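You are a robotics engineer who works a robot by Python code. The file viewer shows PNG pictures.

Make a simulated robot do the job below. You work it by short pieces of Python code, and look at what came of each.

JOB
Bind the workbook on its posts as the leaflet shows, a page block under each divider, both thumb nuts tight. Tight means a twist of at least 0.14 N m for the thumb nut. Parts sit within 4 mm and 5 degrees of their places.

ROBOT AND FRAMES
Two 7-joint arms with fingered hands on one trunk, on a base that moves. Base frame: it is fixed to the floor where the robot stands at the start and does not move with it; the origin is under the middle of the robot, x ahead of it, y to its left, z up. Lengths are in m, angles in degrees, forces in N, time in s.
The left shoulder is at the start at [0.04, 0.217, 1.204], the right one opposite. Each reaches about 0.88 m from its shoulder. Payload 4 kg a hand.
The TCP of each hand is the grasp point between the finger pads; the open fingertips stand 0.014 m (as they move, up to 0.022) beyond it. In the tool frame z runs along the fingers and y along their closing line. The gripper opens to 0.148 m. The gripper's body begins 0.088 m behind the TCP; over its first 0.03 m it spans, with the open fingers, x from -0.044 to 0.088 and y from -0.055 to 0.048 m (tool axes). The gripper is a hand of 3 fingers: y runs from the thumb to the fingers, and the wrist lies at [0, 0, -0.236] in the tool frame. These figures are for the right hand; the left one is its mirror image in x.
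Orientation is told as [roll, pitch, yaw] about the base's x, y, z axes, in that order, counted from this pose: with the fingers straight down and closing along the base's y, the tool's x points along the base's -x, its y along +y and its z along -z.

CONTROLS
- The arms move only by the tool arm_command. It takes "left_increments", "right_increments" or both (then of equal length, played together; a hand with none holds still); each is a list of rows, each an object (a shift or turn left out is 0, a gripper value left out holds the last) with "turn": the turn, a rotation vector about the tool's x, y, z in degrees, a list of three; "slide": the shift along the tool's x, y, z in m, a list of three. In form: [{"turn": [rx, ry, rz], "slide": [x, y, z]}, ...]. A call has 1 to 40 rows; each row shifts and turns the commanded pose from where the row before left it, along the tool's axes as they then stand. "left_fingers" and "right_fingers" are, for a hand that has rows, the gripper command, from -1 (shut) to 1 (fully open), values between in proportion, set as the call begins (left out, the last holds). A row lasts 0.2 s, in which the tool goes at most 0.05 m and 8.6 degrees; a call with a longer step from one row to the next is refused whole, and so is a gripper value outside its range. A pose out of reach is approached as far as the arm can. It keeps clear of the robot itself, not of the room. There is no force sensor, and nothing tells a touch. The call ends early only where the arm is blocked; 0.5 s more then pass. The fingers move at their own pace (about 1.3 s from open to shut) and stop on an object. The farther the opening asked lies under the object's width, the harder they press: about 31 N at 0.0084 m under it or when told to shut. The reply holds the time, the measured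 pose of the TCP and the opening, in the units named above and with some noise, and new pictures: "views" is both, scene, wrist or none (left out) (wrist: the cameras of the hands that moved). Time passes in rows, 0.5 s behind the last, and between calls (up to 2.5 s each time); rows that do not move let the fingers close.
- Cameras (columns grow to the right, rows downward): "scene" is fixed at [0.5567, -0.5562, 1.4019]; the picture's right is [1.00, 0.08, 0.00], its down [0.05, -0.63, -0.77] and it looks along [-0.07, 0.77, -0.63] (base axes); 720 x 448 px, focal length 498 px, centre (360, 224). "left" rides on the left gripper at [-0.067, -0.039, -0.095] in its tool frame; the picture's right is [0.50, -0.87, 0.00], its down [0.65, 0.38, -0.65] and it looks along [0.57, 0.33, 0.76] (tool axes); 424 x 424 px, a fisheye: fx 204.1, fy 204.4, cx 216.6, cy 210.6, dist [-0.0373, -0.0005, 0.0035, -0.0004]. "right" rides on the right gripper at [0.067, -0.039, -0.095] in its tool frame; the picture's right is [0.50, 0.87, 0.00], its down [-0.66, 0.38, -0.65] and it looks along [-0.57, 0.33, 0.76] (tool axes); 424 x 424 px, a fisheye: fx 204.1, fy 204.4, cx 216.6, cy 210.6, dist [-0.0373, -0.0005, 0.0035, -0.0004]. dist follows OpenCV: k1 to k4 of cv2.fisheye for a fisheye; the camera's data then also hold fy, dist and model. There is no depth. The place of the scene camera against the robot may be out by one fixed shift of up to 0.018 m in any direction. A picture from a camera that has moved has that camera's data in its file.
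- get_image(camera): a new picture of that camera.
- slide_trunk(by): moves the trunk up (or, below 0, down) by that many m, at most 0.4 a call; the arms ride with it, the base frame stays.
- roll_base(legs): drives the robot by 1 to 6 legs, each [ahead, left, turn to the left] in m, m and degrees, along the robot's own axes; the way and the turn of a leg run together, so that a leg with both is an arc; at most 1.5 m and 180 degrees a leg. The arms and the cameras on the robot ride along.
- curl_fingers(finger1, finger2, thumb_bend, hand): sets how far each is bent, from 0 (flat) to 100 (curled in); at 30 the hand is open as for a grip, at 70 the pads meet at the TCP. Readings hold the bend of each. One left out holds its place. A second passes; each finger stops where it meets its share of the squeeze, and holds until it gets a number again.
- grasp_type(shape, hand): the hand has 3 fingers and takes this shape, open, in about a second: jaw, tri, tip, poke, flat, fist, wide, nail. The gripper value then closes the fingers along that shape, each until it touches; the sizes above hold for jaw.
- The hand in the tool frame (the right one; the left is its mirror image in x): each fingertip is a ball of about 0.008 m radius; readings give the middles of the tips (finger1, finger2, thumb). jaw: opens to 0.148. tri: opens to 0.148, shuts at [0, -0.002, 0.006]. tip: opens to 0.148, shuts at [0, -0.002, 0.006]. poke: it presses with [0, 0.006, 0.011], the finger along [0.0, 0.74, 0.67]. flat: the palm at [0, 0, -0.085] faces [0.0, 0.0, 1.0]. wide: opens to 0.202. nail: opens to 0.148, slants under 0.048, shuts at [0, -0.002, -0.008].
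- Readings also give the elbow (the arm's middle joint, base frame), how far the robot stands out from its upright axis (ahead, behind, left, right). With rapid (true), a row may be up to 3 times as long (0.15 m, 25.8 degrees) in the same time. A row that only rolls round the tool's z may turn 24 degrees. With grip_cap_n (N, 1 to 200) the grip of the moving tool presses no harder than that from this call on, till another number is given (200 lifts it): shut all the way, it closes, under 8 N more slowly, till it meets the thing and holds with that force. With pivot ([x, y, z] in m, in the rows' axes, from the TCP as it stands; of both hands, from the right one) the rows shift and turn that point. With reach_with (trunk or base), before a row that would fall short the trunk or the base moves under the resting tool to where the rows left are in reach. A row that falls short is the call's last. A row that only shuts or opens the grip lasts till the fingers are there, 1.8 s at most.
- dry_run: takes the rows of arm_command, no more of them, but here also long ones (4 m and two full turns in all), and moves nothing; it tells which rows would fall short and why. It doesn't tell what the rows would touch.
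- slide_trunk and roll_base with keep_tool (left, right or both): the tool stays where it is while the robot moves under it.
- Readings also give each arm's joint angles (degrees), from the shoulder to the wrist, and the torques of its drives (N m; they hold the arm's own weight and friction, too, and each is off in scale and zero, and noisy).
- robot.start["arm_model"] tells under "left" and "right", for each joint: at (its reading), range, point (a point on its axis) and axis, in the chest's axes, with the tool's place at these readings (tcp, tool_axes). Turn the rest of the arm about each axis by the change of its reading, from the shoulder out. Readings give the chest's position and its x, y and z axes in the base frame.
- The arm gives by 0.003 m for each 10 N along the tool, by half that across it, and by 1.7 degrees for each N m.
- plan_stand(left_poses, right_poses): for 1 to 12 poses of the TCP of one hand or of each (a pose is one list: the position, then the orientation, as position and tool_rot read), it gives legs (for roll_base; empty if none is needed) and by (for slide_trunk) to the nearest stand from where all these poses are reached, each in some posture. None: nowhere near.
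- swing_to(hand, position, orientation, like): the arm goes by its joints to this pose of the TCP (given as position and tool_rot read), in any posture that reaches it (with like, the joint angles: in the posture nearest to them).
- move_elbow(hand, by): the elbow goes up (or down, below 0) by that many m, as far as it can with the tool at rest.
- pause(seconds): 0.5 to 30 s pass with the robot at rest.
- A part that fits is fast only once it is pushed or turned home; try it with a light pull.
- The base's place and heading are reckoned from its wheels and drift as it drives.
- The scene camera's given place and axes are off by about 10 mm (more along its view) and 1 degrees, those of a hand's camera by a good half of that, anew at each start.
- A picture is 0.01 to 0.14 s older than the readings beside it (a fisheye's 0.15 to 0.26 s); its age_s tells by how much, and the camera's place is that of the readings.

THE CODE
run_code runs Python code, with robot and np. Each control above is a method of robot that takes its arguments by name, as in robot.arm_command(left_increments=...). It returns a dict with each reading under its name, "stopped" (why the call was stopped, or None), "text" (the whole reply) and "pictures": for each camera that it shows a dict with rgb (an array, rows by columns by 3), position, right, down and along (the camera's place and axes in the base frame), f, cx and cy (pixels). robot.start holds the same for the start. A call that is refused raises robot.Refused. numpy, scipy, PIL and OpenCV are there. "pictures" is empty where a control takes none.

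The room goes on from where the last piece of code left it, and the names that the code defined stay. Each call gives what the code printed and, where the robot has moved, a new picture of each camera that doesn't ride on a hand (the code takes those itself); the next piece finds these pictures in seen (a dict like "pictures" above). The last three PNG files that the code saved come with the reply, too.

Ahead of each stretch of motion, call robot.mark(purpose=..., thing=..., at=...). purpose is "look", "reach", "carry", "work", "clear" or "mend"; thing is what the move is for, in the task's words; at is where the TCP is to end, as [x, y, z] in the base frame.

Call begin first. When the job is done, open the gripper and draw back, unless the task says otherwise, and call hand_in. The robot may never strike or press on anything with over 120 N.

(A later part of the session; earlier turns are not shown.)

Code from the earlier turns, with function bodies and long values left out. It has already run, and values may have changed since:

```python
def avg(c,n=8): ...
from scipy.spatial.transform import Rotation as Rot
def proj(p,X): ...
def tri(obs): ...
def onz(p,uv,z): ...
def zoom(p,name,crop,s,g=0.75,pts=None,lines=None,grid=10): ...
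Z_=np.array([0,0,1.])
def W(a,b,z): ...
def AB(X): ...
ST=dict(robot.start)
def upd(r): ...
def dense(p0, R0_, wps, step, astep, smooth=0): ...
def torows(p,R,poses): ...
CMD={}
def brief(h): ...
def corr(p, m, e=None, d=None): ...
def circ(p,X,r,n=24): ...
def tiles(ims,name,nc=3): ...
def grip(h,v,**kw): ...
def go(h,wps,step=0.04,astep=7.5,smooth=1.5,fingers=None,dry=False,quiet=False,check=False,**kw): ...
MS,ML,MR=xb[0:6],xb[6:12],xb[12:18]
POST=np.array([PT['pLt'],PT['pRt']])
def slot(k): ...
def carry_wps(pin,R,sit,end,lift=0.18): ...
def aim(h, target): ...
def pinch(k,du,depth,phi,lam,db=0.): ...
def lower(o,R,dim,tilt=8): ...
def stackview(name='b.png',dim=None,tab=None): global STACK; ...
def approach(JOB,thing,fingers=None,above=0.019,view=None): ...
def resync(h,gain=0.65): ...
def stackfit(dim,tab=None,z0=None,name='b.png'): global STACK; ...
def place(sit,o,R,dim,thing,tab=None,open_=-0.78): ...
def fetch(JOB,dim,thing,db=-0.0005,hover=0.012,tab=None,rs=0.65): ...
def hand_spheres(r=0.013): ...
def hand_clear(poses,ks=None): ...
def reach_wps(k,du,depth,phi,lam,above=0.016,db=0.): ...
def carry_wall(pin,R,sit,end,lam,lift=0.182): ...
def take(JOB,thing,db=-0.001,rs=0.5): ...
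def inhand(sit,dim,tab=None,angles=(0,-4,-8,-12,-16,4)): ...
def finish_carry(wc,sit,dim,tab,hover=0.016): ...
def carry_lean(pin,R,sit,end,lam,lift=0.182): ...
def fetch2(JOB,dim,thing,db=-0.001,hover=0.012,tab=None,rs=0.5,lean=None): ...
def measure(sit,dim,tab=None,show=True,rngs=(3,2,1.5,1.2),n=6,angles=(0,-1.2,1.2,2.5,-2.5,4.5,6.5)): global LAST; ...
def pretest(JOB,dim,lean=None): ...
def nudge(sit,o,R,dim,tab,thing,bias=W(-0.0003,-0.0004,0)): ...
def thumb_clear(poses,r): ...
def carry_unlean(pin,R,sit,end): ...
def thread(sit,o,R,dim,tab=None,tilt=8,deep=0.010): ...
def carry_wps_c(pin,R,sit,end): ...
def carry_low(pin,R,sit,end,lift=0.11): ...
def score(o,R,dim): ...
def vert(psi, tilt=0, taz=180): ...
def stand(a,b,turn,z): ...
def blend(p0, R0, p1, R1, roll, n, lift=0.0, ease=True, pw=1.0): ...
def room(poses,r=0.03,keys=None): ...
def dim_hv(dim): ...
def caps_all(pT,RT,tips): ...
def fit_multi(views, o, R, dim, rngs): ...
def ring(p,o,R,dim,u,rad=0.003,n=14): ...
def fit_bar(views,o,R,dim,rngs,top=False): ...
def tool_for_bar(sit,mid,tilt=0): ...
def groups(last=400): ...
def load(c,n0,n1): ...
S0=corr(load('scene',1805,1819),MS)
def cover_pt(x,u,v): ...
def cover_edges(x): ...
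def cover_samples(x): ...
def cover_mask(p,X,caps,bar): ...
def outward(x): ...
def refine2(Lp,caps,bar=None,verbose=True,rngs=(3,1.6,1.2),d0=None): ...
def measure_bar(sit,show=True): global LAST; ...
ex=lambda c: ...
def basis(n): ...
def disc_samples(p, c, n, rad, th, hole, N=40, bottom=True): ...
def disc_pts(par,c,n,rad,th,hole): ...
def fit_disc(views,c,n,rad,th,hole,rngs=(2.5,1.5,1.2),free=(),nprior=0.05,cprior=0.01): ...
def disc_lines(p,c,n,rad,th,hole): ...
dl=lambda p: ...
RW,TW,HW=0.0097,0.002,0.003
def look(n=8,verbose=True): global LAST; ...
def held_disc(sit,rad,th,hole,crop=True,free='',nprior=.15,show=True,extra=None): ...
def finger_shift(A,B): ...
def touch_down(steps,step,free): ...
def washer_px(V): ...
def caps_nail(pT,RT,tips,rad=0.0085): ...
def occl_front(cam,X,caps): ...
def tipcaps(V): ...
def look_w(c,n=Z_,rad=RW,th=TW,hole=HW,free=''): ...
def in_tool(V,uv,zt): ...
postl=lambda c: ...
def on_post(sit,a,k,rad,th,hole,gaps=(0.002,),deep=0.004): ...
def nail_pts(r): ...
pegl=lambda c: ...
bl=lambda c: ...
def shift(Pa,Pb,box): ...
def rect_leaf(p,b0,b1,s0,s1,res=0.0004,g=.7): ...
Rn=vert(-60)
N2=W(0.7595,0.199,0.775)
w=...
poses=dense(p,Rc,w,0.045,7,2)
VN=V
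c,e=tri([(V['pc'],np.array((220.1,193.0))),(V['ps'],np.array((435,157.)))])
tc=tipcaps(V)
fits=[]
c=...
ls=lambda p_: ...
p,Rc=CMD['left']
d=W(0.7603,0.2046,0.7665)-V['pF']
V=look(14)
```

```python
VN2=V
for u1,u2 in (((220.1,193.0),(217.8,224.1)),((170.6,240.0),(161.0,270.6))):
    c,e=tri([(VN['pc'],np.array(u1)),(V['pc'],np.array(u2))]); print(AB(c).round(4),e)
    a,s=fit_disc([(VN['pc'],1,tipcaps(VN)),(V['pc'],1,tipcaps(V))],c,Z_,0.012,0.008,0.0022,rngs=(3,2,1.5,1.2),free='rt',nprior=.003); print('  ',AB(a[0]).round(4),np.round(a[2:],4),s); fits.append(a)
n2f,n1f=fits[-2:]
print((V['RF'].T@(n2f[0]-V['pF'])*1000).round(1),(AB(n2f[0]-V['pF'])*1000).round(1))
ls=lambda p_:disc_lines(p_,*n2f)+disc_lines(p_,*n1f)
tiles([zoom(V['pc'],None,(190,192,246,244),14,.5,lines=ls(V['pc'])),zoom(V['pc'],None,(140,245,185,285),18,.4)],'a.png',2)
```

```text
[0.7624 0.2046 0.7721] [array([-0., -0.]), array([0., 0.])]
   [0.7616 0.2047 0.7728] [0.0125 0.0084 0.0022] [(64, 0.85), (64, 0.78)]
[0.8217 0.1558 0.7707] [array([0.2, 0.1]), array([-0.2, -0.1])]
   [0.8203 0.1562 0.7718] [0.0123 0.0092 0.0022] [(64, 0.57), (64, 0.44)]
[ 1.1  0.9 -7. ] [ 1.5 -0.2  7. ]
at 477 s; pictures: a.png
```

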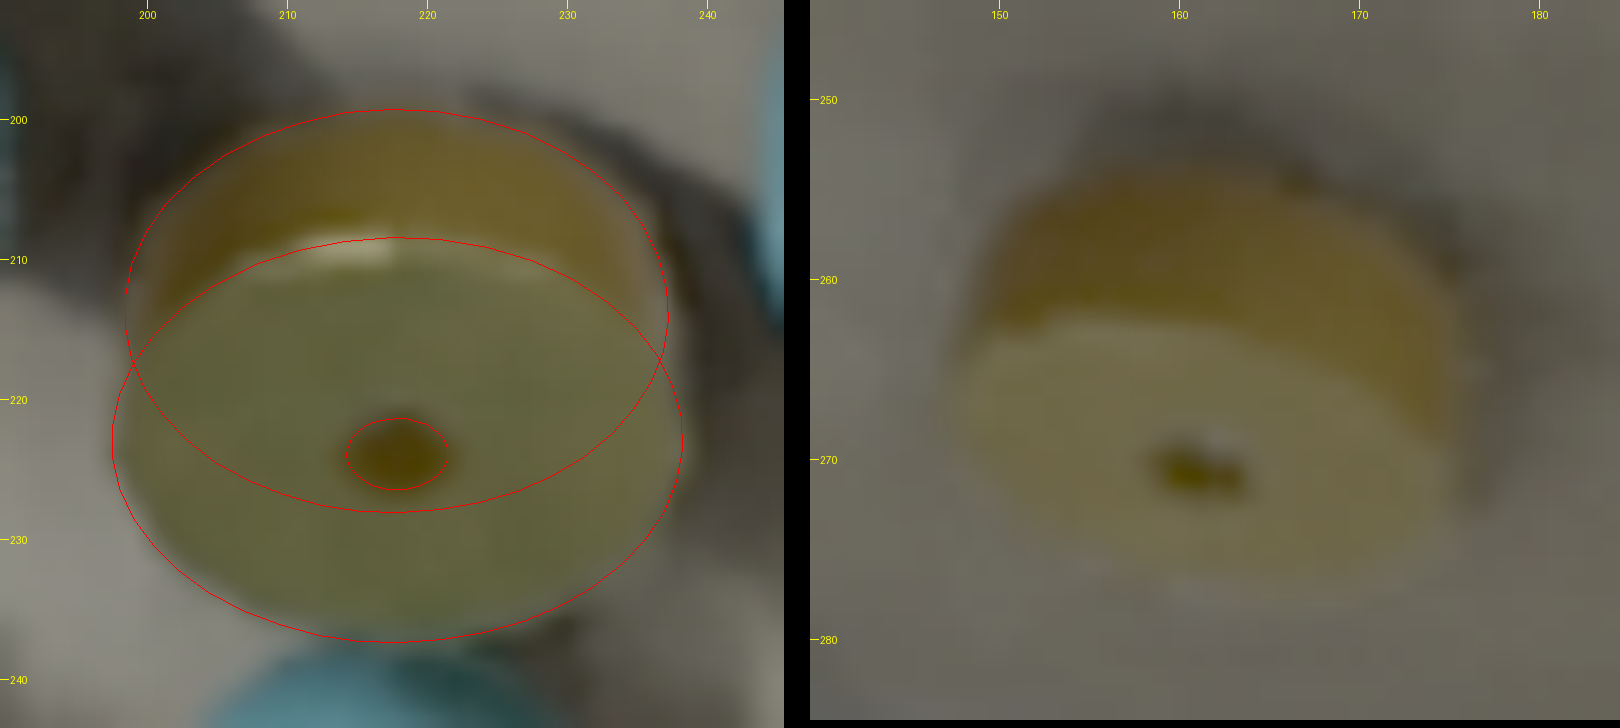

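```python
p,Rc=CMD['left']; Lb=V['L']
go('left',[(p+W(0.0013,-0.0002,-0.003),Rc),(p+W(0.0013,-0.0002,-0.0056),Rc)],step=0.0025,smooth=0.5); print(ST['left_fingertips'],ST['left_joint torques'])
V=look(8,False); print(AB(V['pF']).round(4))
a,s=fit_disc([(V['pc'],1,tipcaps(V))],n2f[0],Z_,0.0125,0.0084,0.0022,rngs=(3,2,1.5,1.2),free='',nprior=.003,cprior=.003); print(AB(a[0]).round(4),s,(V['RF'].T@(a[0]-V['pF'])*1000).round(1))
zoom(V['pc'],'a.png',(160,180,275,270),8,.5,lines=disc_lines(V['pc'],*a))
```

```text
t 479.1 left ab [0.7607 0.2044 0.762 ] gap 0.0368 q [16.0, 53.6, -12.2, 39.4, 84.4, -80.4, -40.5] elbow [0.51 0.16 1.11] chest z 1.3205 stopped None | err mm [1.5 1.8 0.5] deg [ 0.09  0.05 -0.1 ]
[[-0.0242, 0.0143, -0.0071], [0.0225, 0.013, -0.0079], [-0.0002, -0.0279, -0.008]] [8.12, 21.13, 5.32, 2.8, -0.31, 0.03, -0.01]
[0.7598 0.2037 0.7617]
[0.7604 0.2044 0.7745] [(64, 0.82)] [  0.9  -0.2 -12.8]
at 479 s; pictures: scene, a.png
```

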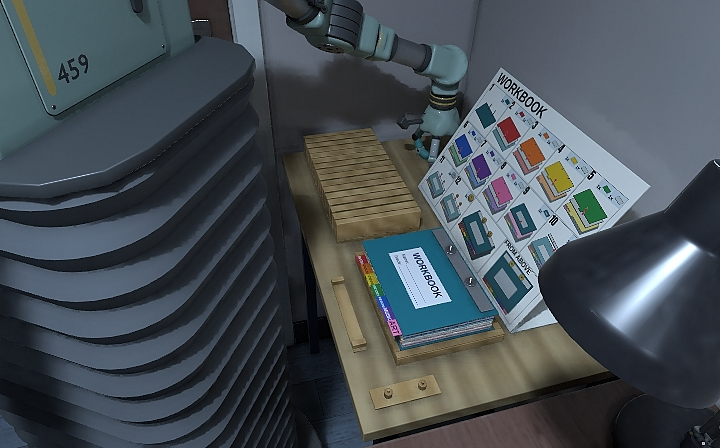

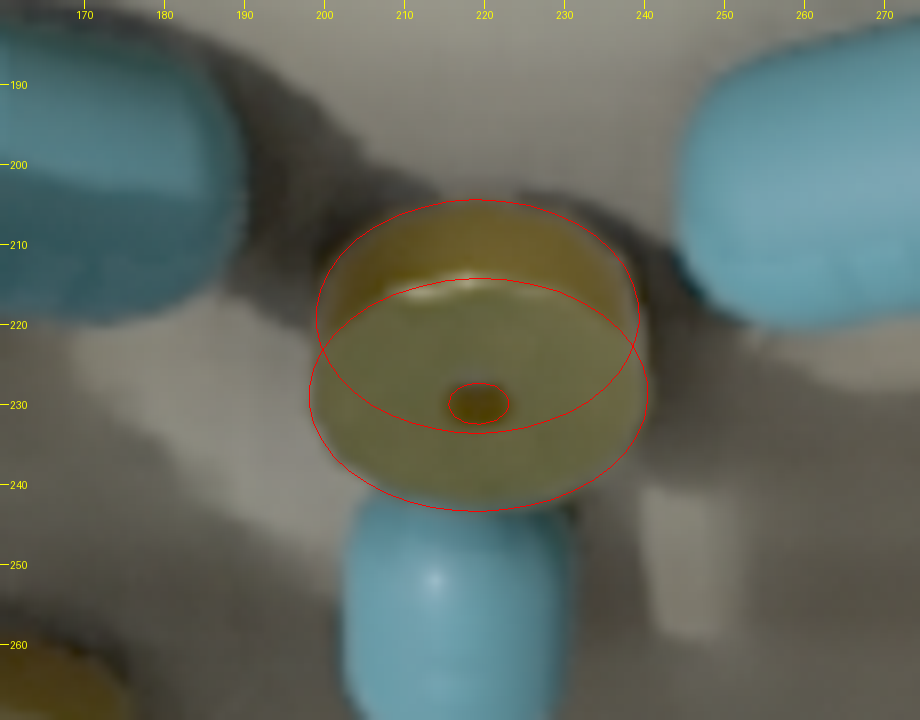

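```python
grip('left',-1,grip_cap_n=10)
VA=look(8,False); tp=np.array(ST['left_fingertips']); print(np.hypot(tp[:,0],tp[:,1]))
assert np.hypot(tp[:,0],tp[:,1]).mean()>0.016
robot.mark(purpose='carry',thing='thumb nut onto the right post',at=(POST[1]-Z_*0.004).tolist())
p,Rc=CMD['left']
go('left',[(p+Z_*0.008,Rc,0.005),(p+W(-0.004,0.001,0.025),Rc,0.009)],smooth=1)
V=look(12,False); tp=np.array(ST['left_fingertips']); print(tp,np.hypot(tp[:,0],tp[:,1]))
tiles([zoom(VA['pc'],None,(170,180,270,270),8,.5),zoom(V['pc'],None,(170,180,270,270),8,.5)],'a.png',2)
zoom(V['ps'],'b.png',(405,125,455,175),16,.6)
```

```text
t 480.4 left ab [0.7609 0.2039 0.762 ] gap 0.0214 q [16.1, 53.6, -12.2, 39.4, 84.4, -80.5, -40.4] elbow [0.5  0.16 1.12] chest z 1.3205 stopped None | err mm [1.8 1.4 0.5] deg [-0.17 -0.1  -0.2 ]
   tips [[-0.0152, 0.0076, -0.0089], [0.0142, 0.0092, -0.0078], [0.0011, -0.0198, -0.0083]] [71.0, 71.0, 57.0] tq [7.87, 20.64, 5.46, 2.84, -0.27, 0.08, -0.04]
[0.017  0.0169 0.0198]
t 481.8 left ab [0.7565 0.2049 0.7862] gap 0.0208 q [10.2, 57.4, -10.6, 49.5, 88.0, -83.8, -33.3] elbow [0.5  0.19 1.13] chest z 1.3205 stopped None | err mm [ 1.3  1.4 -0.3] deg [-0.09 -0.05 -0.1 ]
[[-0.0152  0.0076 -0.0089]
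 [ 0.0148  0.0072 -0.0085]
 [ 0.0011 -0.0198 -0.0083]] [0.017  0.0165 0.0198]
at 482 s; pictures: scene, a.png, b.png
```

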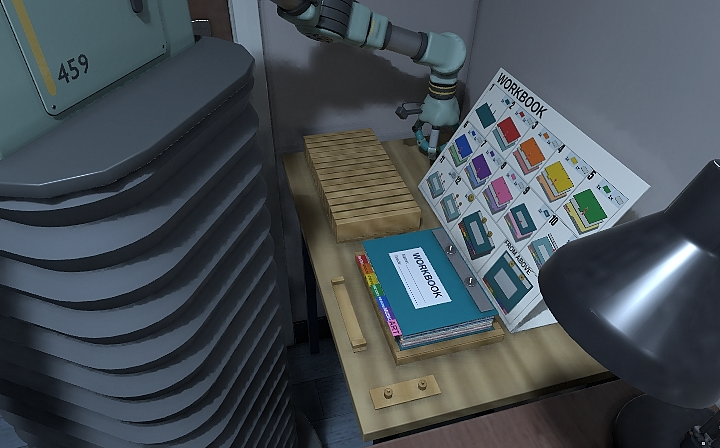

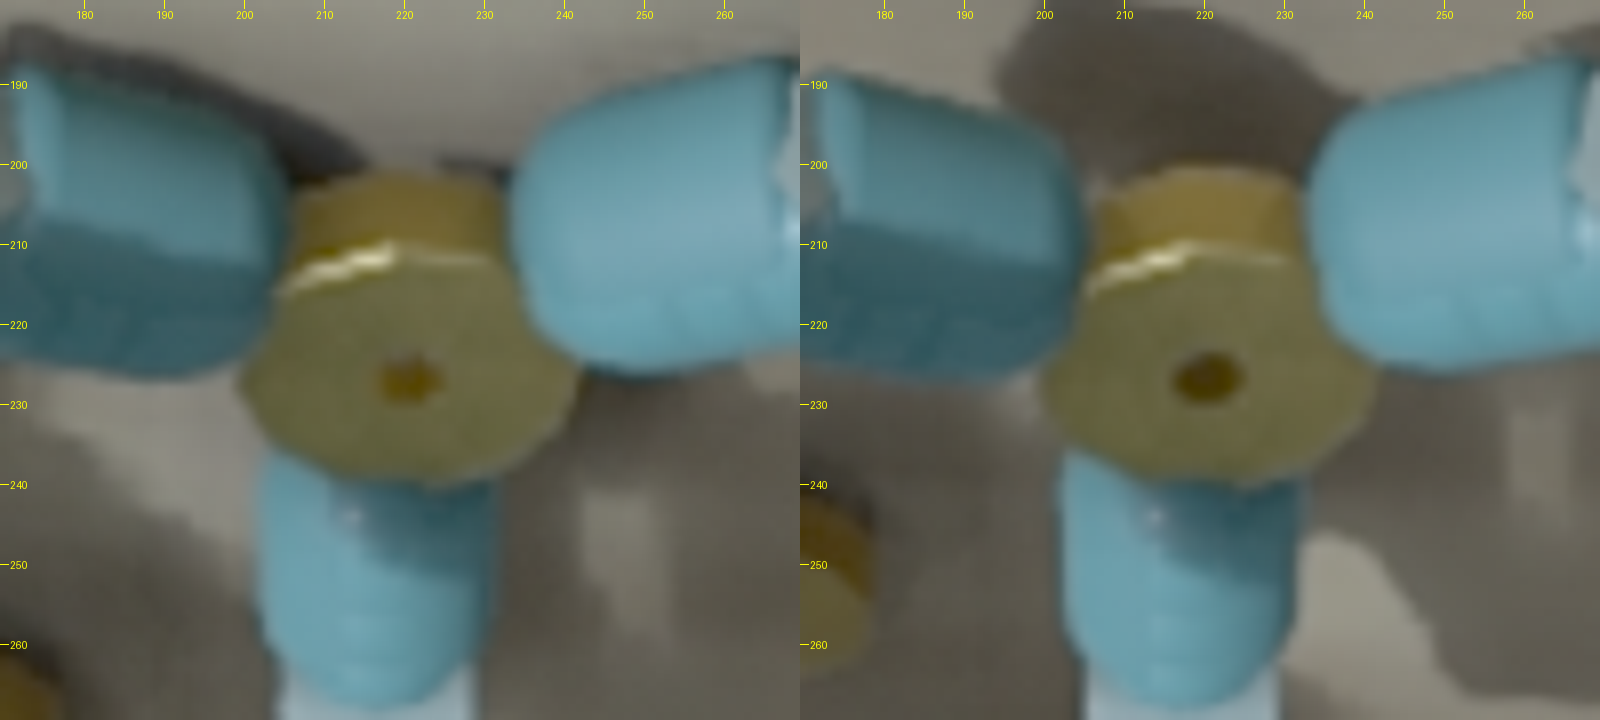

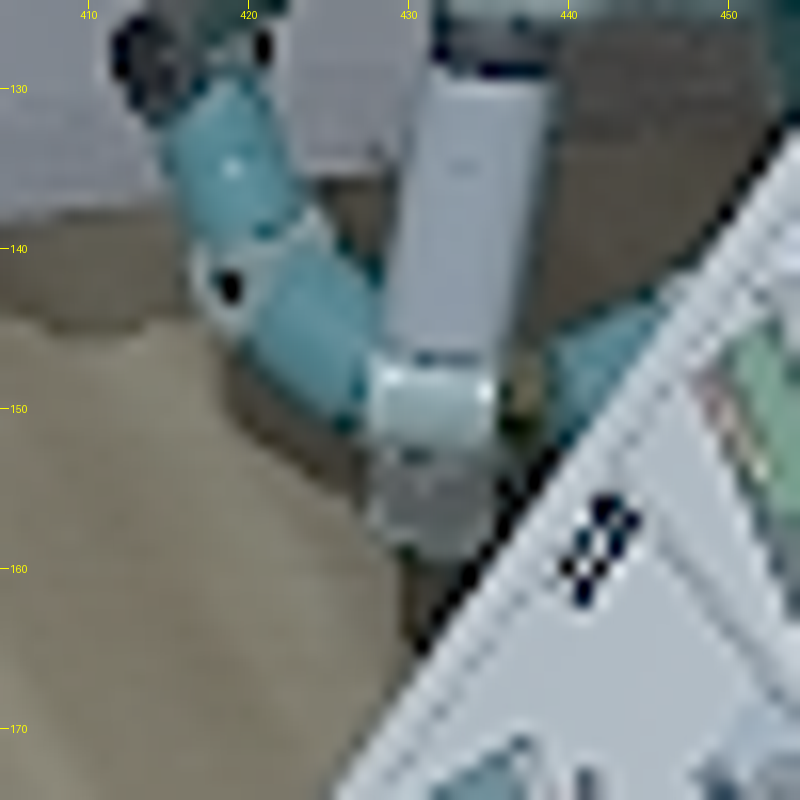

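```python
RN,TN,HN=0.0125,0.0084,0.0022
c0=V['pF']+V['RF']@in_tool(V,(220.5,226.7),-0.012)
a,s=fit_disc([(V['pc'],1,tipcaps(V))],c0,Z_,RN,TN,HN,rngs=(3,2,1.5,1.2),free='',nprior=.05,cprior=.002); sitN=(V['RF'].T@(a[0]-V['pF']),V['RF'].T@a[1]); print(s,(sitN[0]*1000).round(1),sitN[1].round(3))
for zt in(-.011,-.012,-.013,-.014): print((in_tool(V,(220.5,226.7),zt)*1000).round(1))
zoom(V['pc'],'b.png',(185,190,255,250),12,.5,lines=disc_lines(V['pc'],*a))
Rq=vert(17); p,Rc=CMD['left']; off=W(-0.0013,-0.0005,0.0003)
cN=in_tool(V,(220.5,226.7),-0.012)
end=POST[1]+Z_*(0.010+0.017)-Rq@cN+off
w=[(W(0.742,0.205,0.825),Rc),(W(0.68,0.197,0.862),Rc),(W(0.628,0.11,0.875),vert(-55)),(W(0.630,-0.17,0.872),vert(8)),(end+W(-0.002,0.01,0.008),Rq),(end,Rq,0.01)]
poses=dense(p,Rc,w,0.042,7,2); print(len(poses),room(poses[1:],0.019)); assert go('left',w,step=0.042,smooth=2,dry=True)
go('left',w,step=0.042,smooth=2)
V=look(14); Rp=avg('right',14); pr=corr(Rp,MR)
cc=V['pF']+V['RF']@cN; print((AB(cc-POST[1])*1000).round(1),(AB(V['pT']+V['RT']@cN-POST[1])*1000).round(1),ST['left_fingertips'])
u=proj(V['ps'],cc).astype(int); ur=proj(pr,cc).astype(int); ls=lambda c:disc_lines(c,cc,Z_,RN,TN,HN)+postl(c)+[circ(c,x,.0001) for x in V['X']]
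tiles([zoom(V['pc'],None,(180,165,260,250),8,.6,lines=ls(V['pc'])),zoom(V['ps'],None,(u[0]-20,u[1]-16,u[0]+20,u[1]+26),16,.7,lines=ls(V['ps'])),zoom(pr,None,(ur[0]-20,ur[1]-20,ur[0]+20,ur[1]+25),14,.6)],'a.png',3)
```

```text
[(52, 0.77)] [ -1.5  -2.4 -13. ] [-0.018 -0.027 -0.999]
[  0.4  -1.3 -11. ]
[ -0.5  -1.8 -12. ]
[ -1.4  -2.2 -13. ]
[ -2.3  -2.7 -14. ]
19 {'stack': 0.03, 'rack': 0.05, 'table': 0.058, 'postL': 0.034, 'postR': 0.019, 'bar': 0.027, 'leaflet': 0.044}
19 every row is in reach
t 486.8 left ab [ 0.6423 -0.2395  0.8471] gap 0.0212 q [32.2, 33.1, -42.5, 96.1, 87.3, -122.3, 130.6] elbow [0.53 0.02 1.06] chest z 1.3197 stopped None | err mm [ 1.   0.5 -0.7] deg [-0.16 -0.15 -0.3 ]
  cam fix 0 44 [-2.3 -0.5  1.2] [1.6 2.1 0.2]
[-1.8 -1.4 26.9] [ 0.7 -1.  25.6] [[-0.0152, 0.0076, -0.0089], [0.0149, 0.0076, -0.0087], [0.0002, -0.0197, -0.0087]]
at 487 s; pictures: scene, b.png, a.png
```

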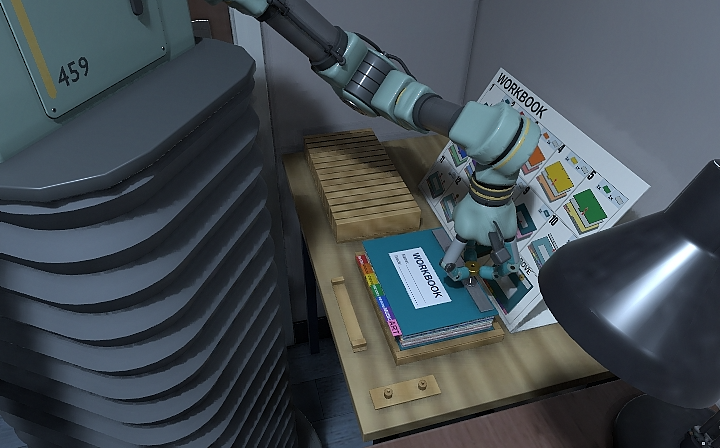

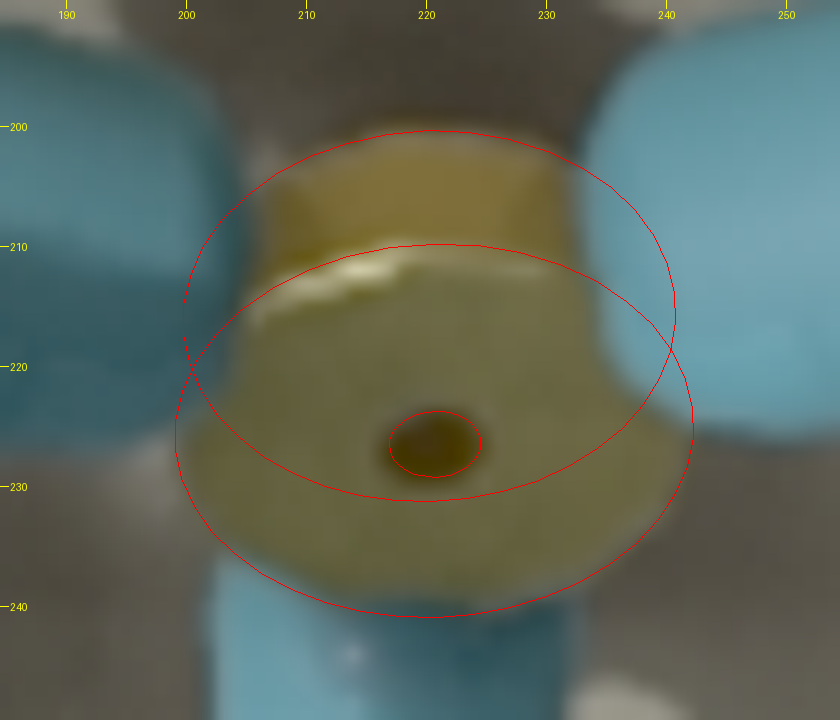

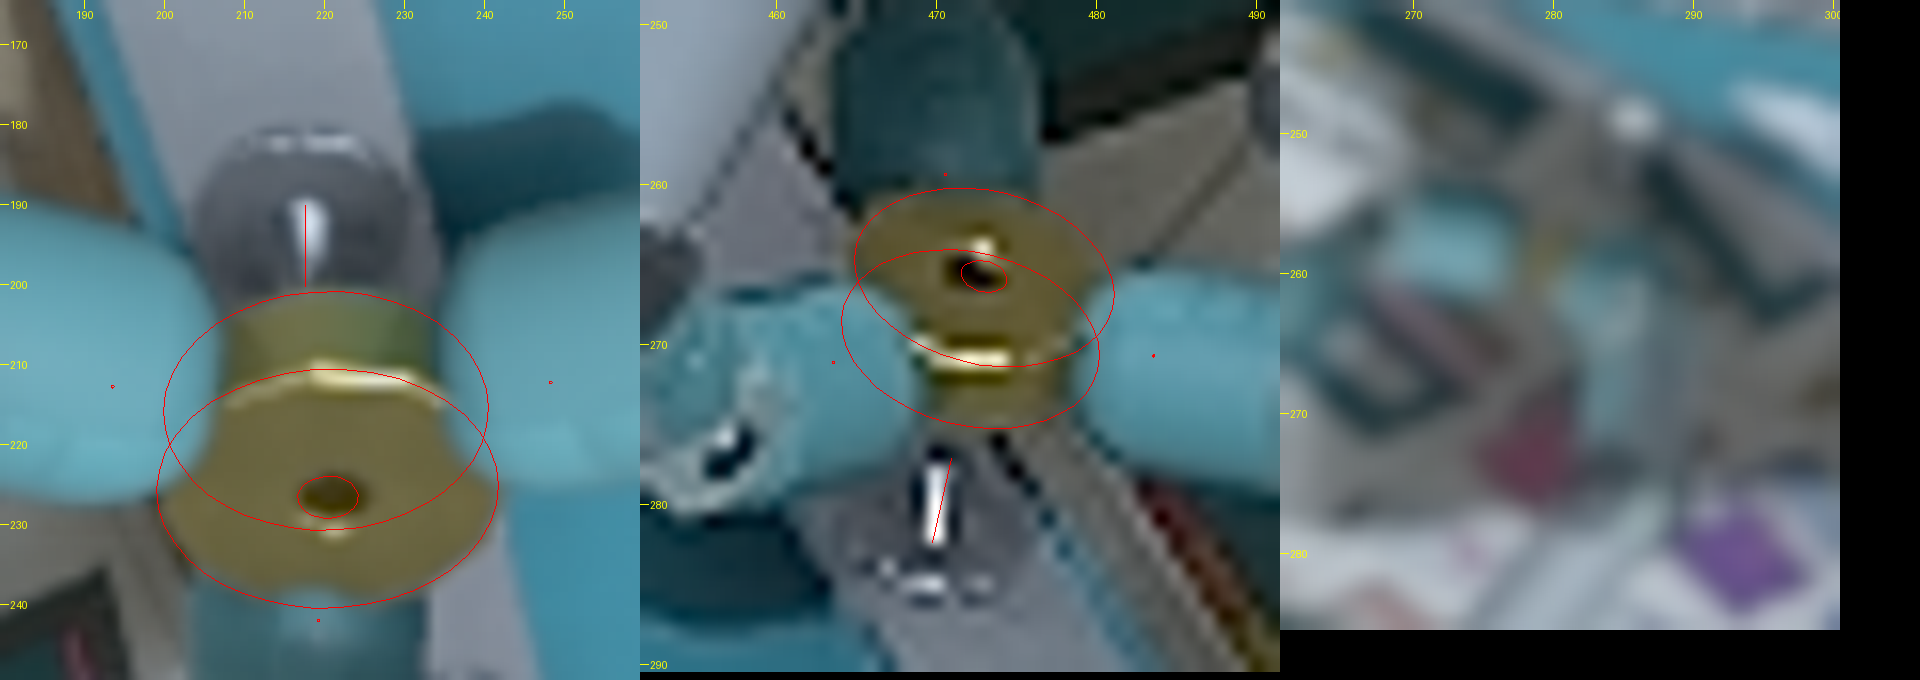

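```python
def nut_look(k,cN,n=14,show=True,name='a.png'):
    V=look(n); cc=V['pF']+V['RF']@cN
    print('  nut top - post tip: vision',(AB(cc-POST[k])*1000).round(1),'readings',(AB(V['pT']+V['RT']@cN-POST[k])*1000).round(1),'tips',ST['left_fingertips'],'tq',ST['left_joint torques'])
    if show:
        u=proj(V['ps'],cc).astype(int); w_=POST[k].copy(); w_[2]=0.8225
        ls=lambda c:disc_lines(c,cc,Z_,RN,TN,HN)+postl(c)+[disc_lines(c,w_,Z_,RW,TW,None)[0]]
        tiles([zoom(V['pc'],None,(180,170,260,250),10,.6,lines=ls(V['pc'])),zoom(V['ps'],None,(u[0]-20,u[1]-16,u[0]+20,u[1]+24),20,.7,lines=ls(V['ps']))],name,2)
    return V,cc
p,Rc=CMD['left']
go('left',[(p+W(0.0018,0.0013,-0.003),Rc),(p+W(0.0018,0.0013,-0.009),Rc)],step=0.004,smooth=1)
V,cc=nut_look(1,cN)
```

```text
t 488.0 left ab [ 0.6445 -0.2384  0.8397] gap 0.0212 q [31.6, 32.7, -42.1, 94.7, 85.6, -120.8, 128.6] elbow [0.53 0.02 1.06] chest z 1.3197 stopped None | err mm [1.4 0.3 0.9] deg [-0.07 -0.12 -0.3 ]
  cam fix 0 45 [-1.  -0.   1.9] [1.9 1.9 0.3]
  nut top - post tip: vision [ 0.8  0.2 20.5] readings [ 2.   0.1 18.5] tips [[-0.0152, 0.0076, -0.0089], [0.0149, 0.0066, -0.0074], [0.0002, -0.0197, -0.0087]] tq [12.52, 4.8, 7.04, 3.96, -0.32, 0.23, -0.08]
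at 488 s; pictures: scene, a.png
```

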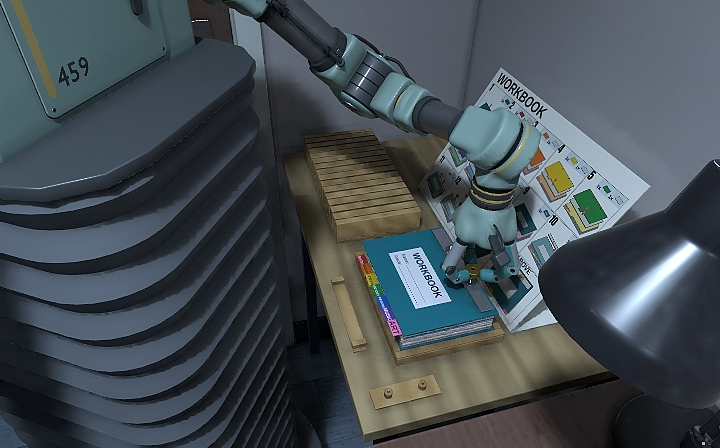

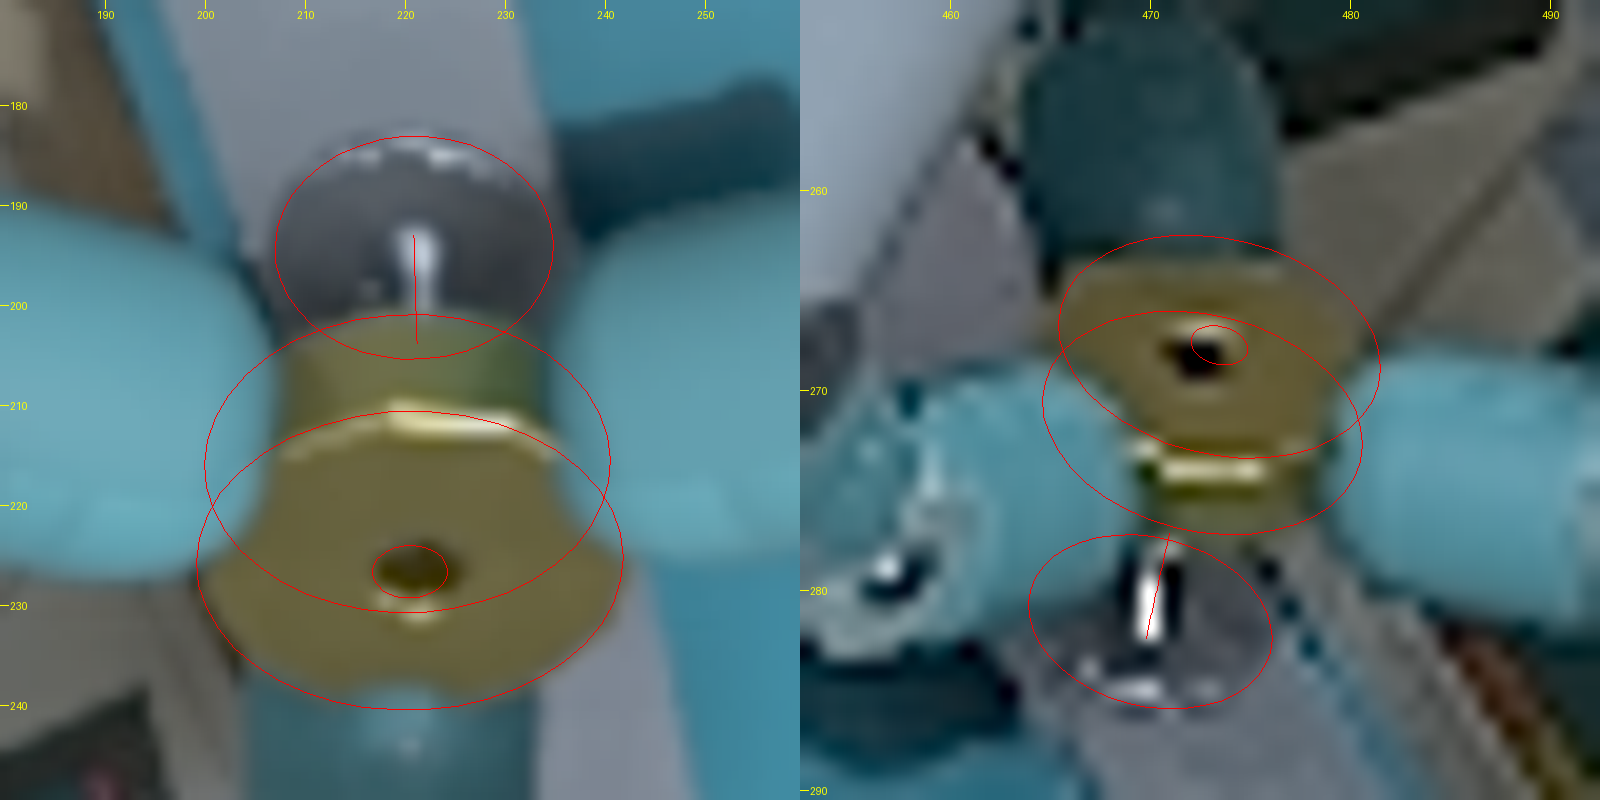

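```python
cN=in_tool(V,(221.1,226.6),-0.012); print(cN)
p,Rc=CMD['left']
go('left',[(p+W(-0.0006,-0.0006,-0.002),Rc),(p+W(-0.0006,-0.0006,-0.0075),Rc)],step=0.003,smooth=1)
V,cc=nut_look(1,cN)
```

```text
[-0.0004 -0.0021 -0.012 ]
t 489.0 left ab [ 0.6431 -0.2386  0.833 ] gap 0.0212 q [31.1, 32.3, -42.1, 94.0, 84.3, -119.6, 127.5] elbow [0.53 0.02 1.06] chest z 1.3197 stopped None | err mm [0.6 0.7 1.7] deg [-0.16 -0.15 -0.3 ]
  cam fix 0 47 [-2.  -1.1  1.1] [0.3 2.6 1. ]
  nut top - post tip: vision [-1.  -0.6 13.7] readings [ 1.3  0.5 12.7] tips [[-0.0152, 0.0076, -0.0089], [0.0149, 0.0066, -0.0074], [0.0002, -0.0197, -0.0087]] tq [11.91, 5.38, 6.73, 3.86, -0.24, 0.24, -0.08]
at 489 s; pictures: scene, a.png
```

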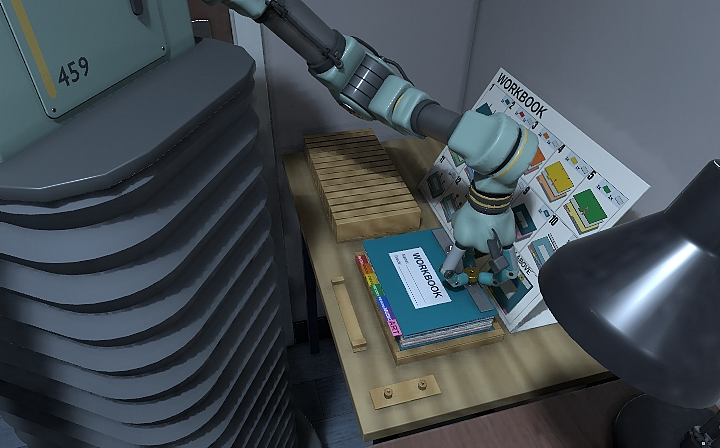

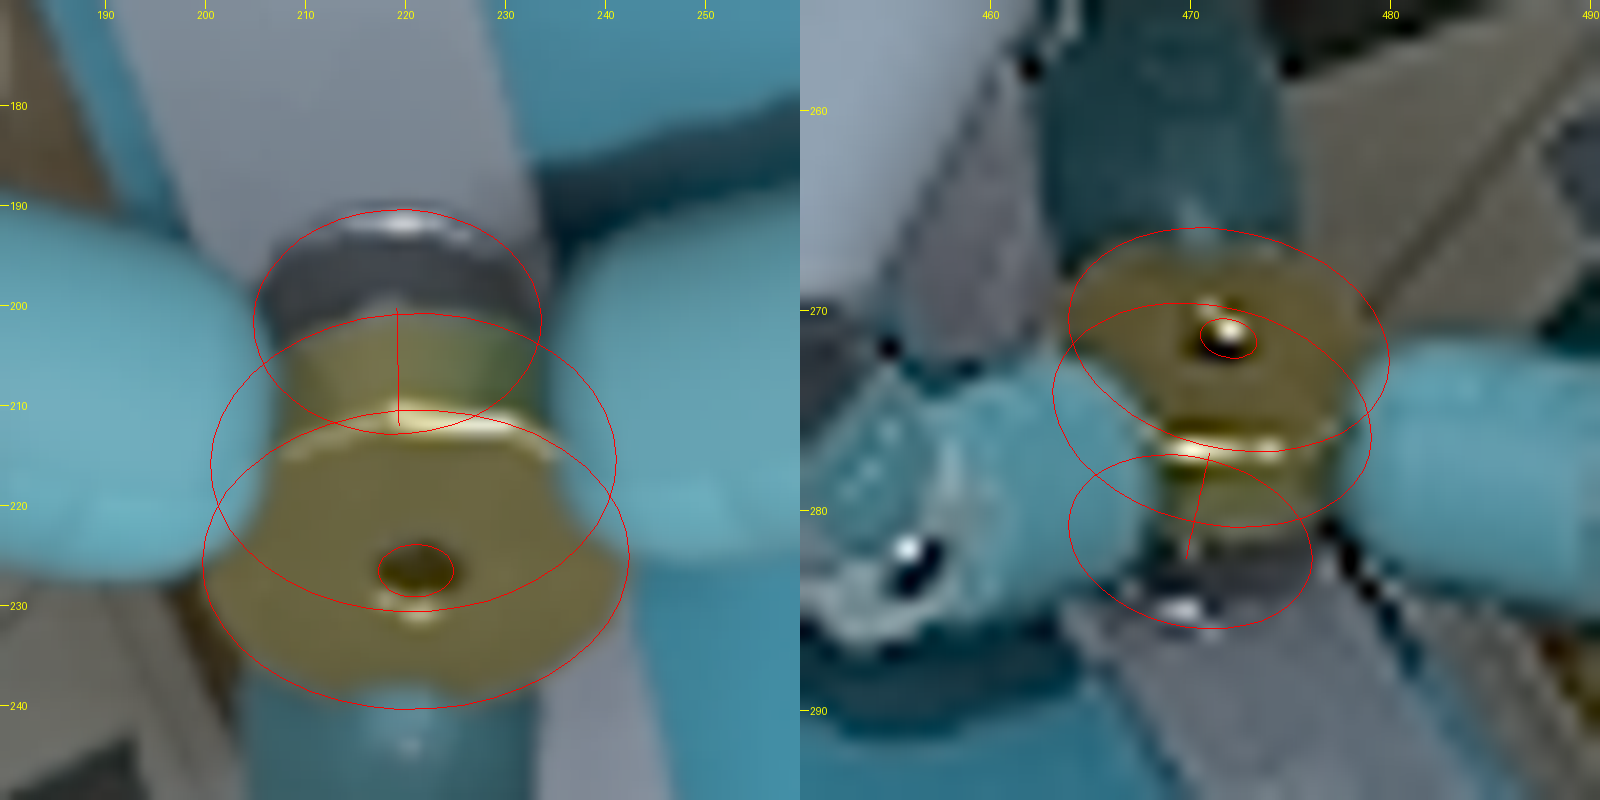

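```python
p,Rc=CMD['left']; Lb=V['L']; Sb=V['S']
go('left',[(p+W(0.0008,0.0001,-0.0008),Rc),(p+W(0.0008,0.0001,-0.004),Rc)],step=0.002,smooth=0.5)
V,cc=nut_look(1,cN)
print(shift(Lb,V['L'],(212,219,230,234)),shift(Lb,V['L'],(205,183,235,198)),shift(Sb,V['S'],(478,265,500,285)))
```

```text
t 490.2 left ab [ 0.6449 -0.2386  0.8294] gap 0.0218 q [30.9, 32.0, -42.0, 93.2, 83.4, -118.9, 126.6] elbow [0.53 0.02 1.06] chest z 1.3198 stopped None | err mm [1.6 0.6 2.1] deg [-0.13 -0.25 -0.3 ]
  cam fix 0 43 [-0.5 -0.1 -0.4] [-0.2  0.3 -1.1]
  nut top - post tip: vision [ 0.2 -0.5  9.2] readings [ 0.7 -0.3  9.7] tips [[-0.0141, 0.0062, -0.009], [0.0144, 0.007, -0.0087], [0.0002, -0.0197, -0.0087]] tq [11.33, 4.22, 5.83, 3.93, -0.22, 0.44, -0.04]
[-0.35  0.73  0.94] [1.65 3.78 0.95] [-0.17  1.62  0.93]
at 490 s; pictures: scene, a.png
```

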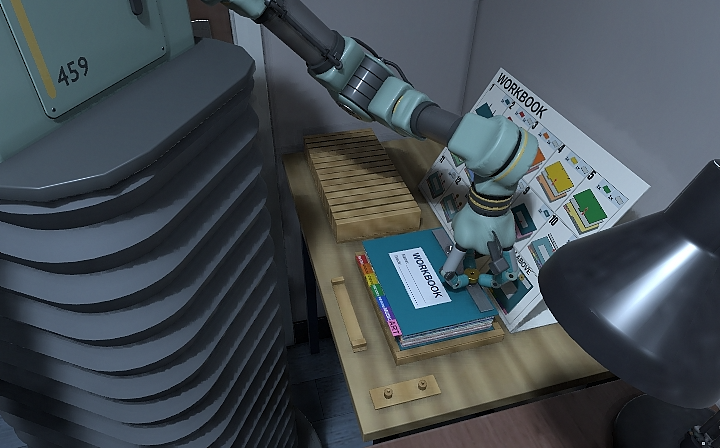

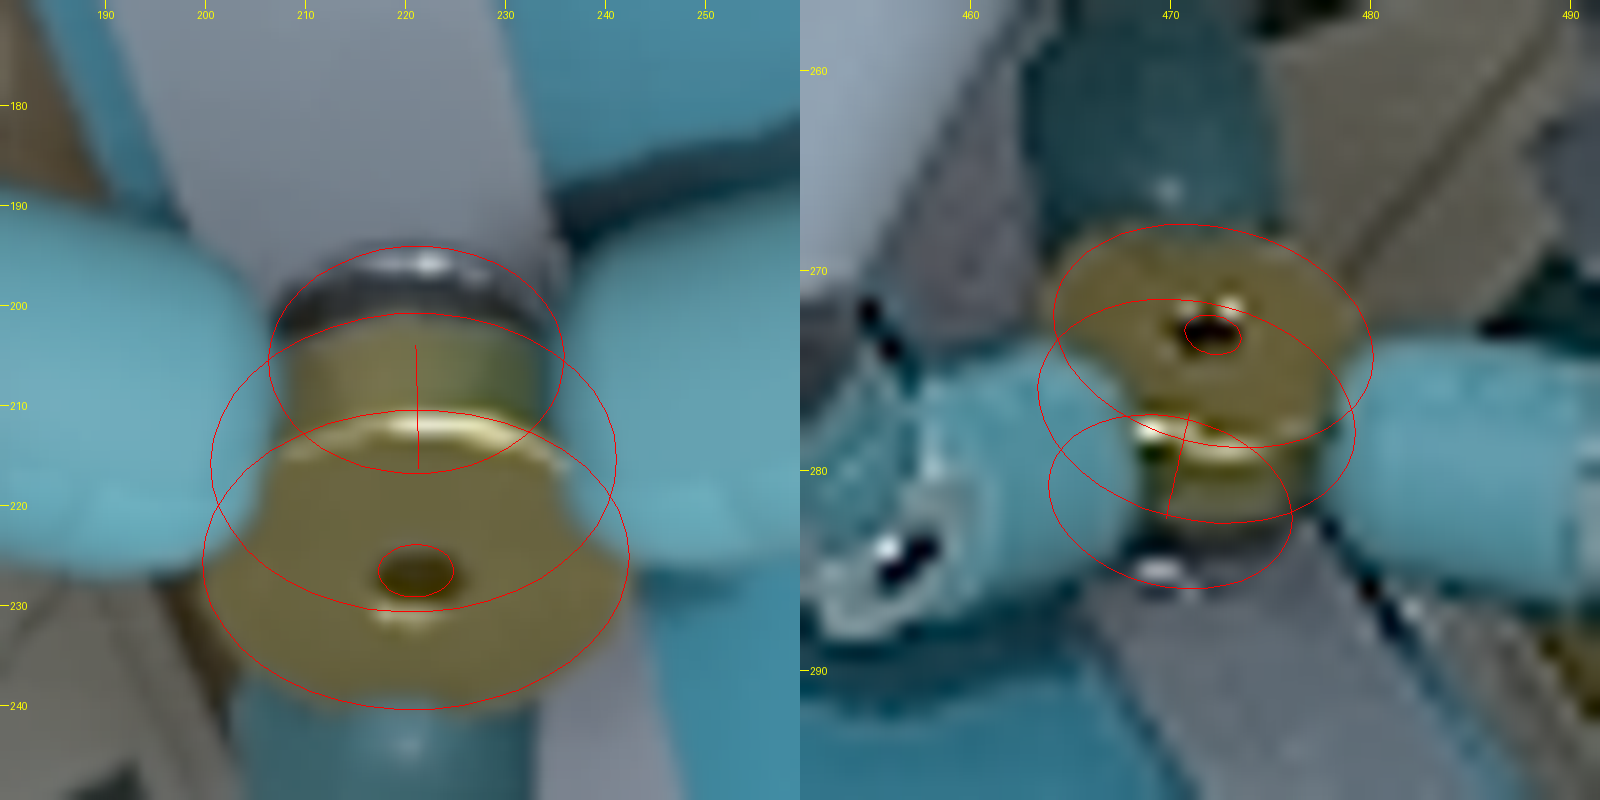

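```python
def roll_poses(p,R,piv,ang,dz,n,shift_=np.zeros(3),ease=True):
    # turn by ang (deg, + = clockwise from above) about the vertical through the tool point piv, sinking by dz
    c=p+R@piv; w=np.ones(n)
    if ease and n>3: w[0]=w[-1]=0.55
    s=np.cumsum(w)/w.sum(); out=[]
    for t in s:
        Rt=R@Rot.from_euler('z',ang*t,degrees=True).as_matrix(); out.append((c-Z_*dz*t+shift_*t-Rt@piv,Rt))
    return out
def play(poses,**kw):
    p,R=CMD['left']; r=upd(robot.arm_command(left_increments=torows(p,R,poses),**kw)); CMD['left']=poses[-1]; brief('left')
    if r['stopped'] or 'short' in r['text'].split('\n')[0]: print('!!',r['text'][:400])
    return r
cN=np.array([-0.0004,-0.0020,-0.0126])
robot.mark(purpose='work',thing='thumb nut on the right post',at=(CMD['left'][0]-Z_*0.002).tolist())
p,Rc=CMD['left']
r=play(roll_poses(p,Rc,cN,137,0.0006,9))
print(r['text'][:200])
V,cc=nut_look(1,cN)
```

```text
t 492.7 left ab [ 0.6403 -0.2423  0.8281] gap 0.0218 q [34.7, 34.4, -49.7, 92.9, 84.5, -113.4, -8.8] elbow [0.54 0.02 1.07] chest z 1.3194 stopped None | err mm [-0.5 -0.2  1.4] deg [ 0.09 -0.05  0.1 ]
t: 492.7
left_position: [0.6846, -0.0087, 0.8281]
left_tool_rot: [-0.1, 0.0, 170.1]
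left_finger_gap: 0.0218
left_shape: nail
left_bend: [71.0, 71.0, 56.0]
left_fingertips: [[-0.0141, 0.0062, -0.009], 
  cam fix 0 57 [ 0.1 -1.1  1. ] [-0.3  2.8  3.8]
  nut top - post tip: vision [-0.3 -0.1  8.9] readings [-0.4  0.9  8. ] tips [[-0.0141, 0.0062, -0.009], [0.0143, 0.0067, -0.009], [0.0002, -0.0197, -0.0087]] tq [12.65, 5.82, 6.13, 3.05, -0.78, 0.08, -0.11]
at 493 s; pictures: scene, a.png
```

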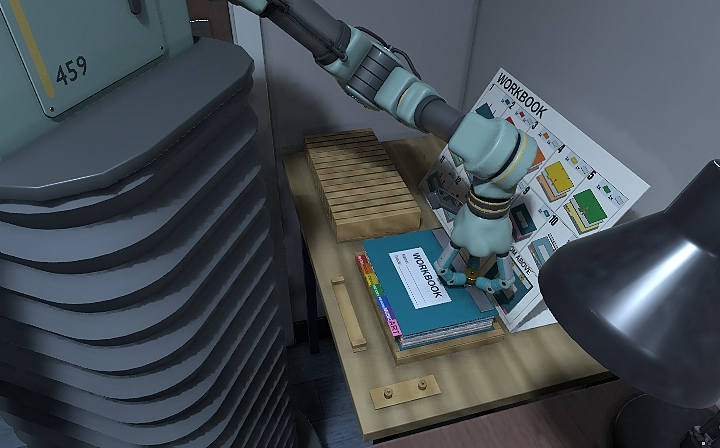

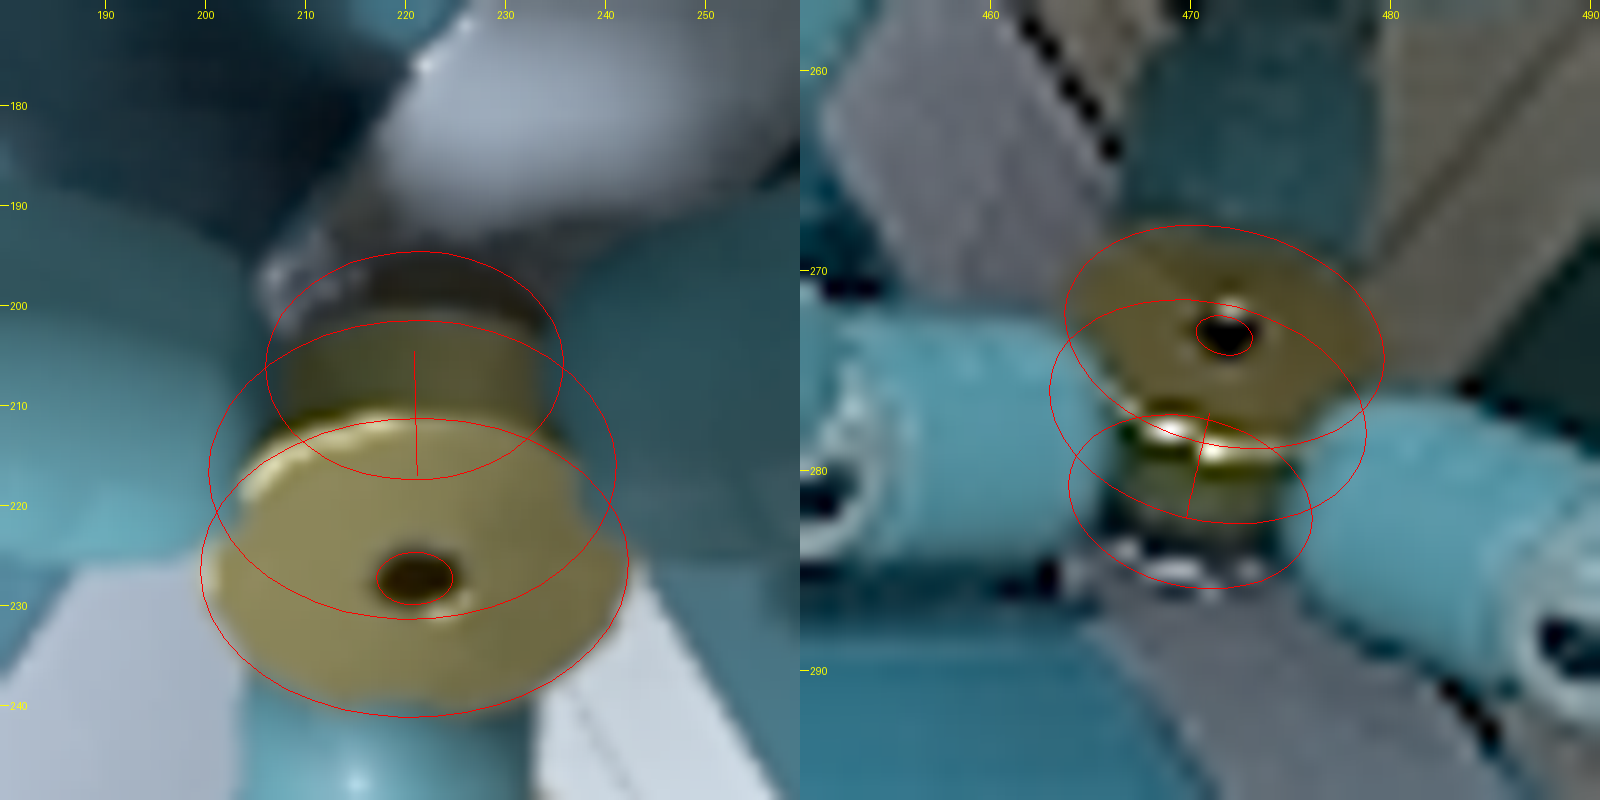

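```python
p,Rc=CMD['left']
r=play(roll_poses(p,Rc,cN,150,0.0009,9))
V,cc=nut_look(1,cN); V1=V
print([l for l in ST['text'].split('\n') if 'allow' in l])
```

```text
t 495.1 left ab [ 0.6414 -0.2364  0.828 ] gap 0.0221 q [37.4, 37.1, -55.4, 93.4, 85.0, -108.4, -158.8] elbow [0.55 0.03 1.09] chest z 1.3195 stopped None | err mm [0.3 1.8 2.2] deg [-0.  -0.2  0. ]
  cam fix 0 51 [-2.4 -1.7  0.9] [1.6 2.1 5.5]
  nut top - post tip: vision [-0.1  0.   7.7] readings [2.7 2.  6.6] tips [[-0.0141, 0.0062, -0.009], [0.015, 0.0069, -0.0091], [0.0, -0.0195, -0.0103]] tq [12.75, 4.51, 6.42, 3.33, -0.33, 0.63, -0.09]
["left joints allow a turn about the tool's z of: [10.0, -330.0]"]
at 495 s; pictures: scene, a.png
```

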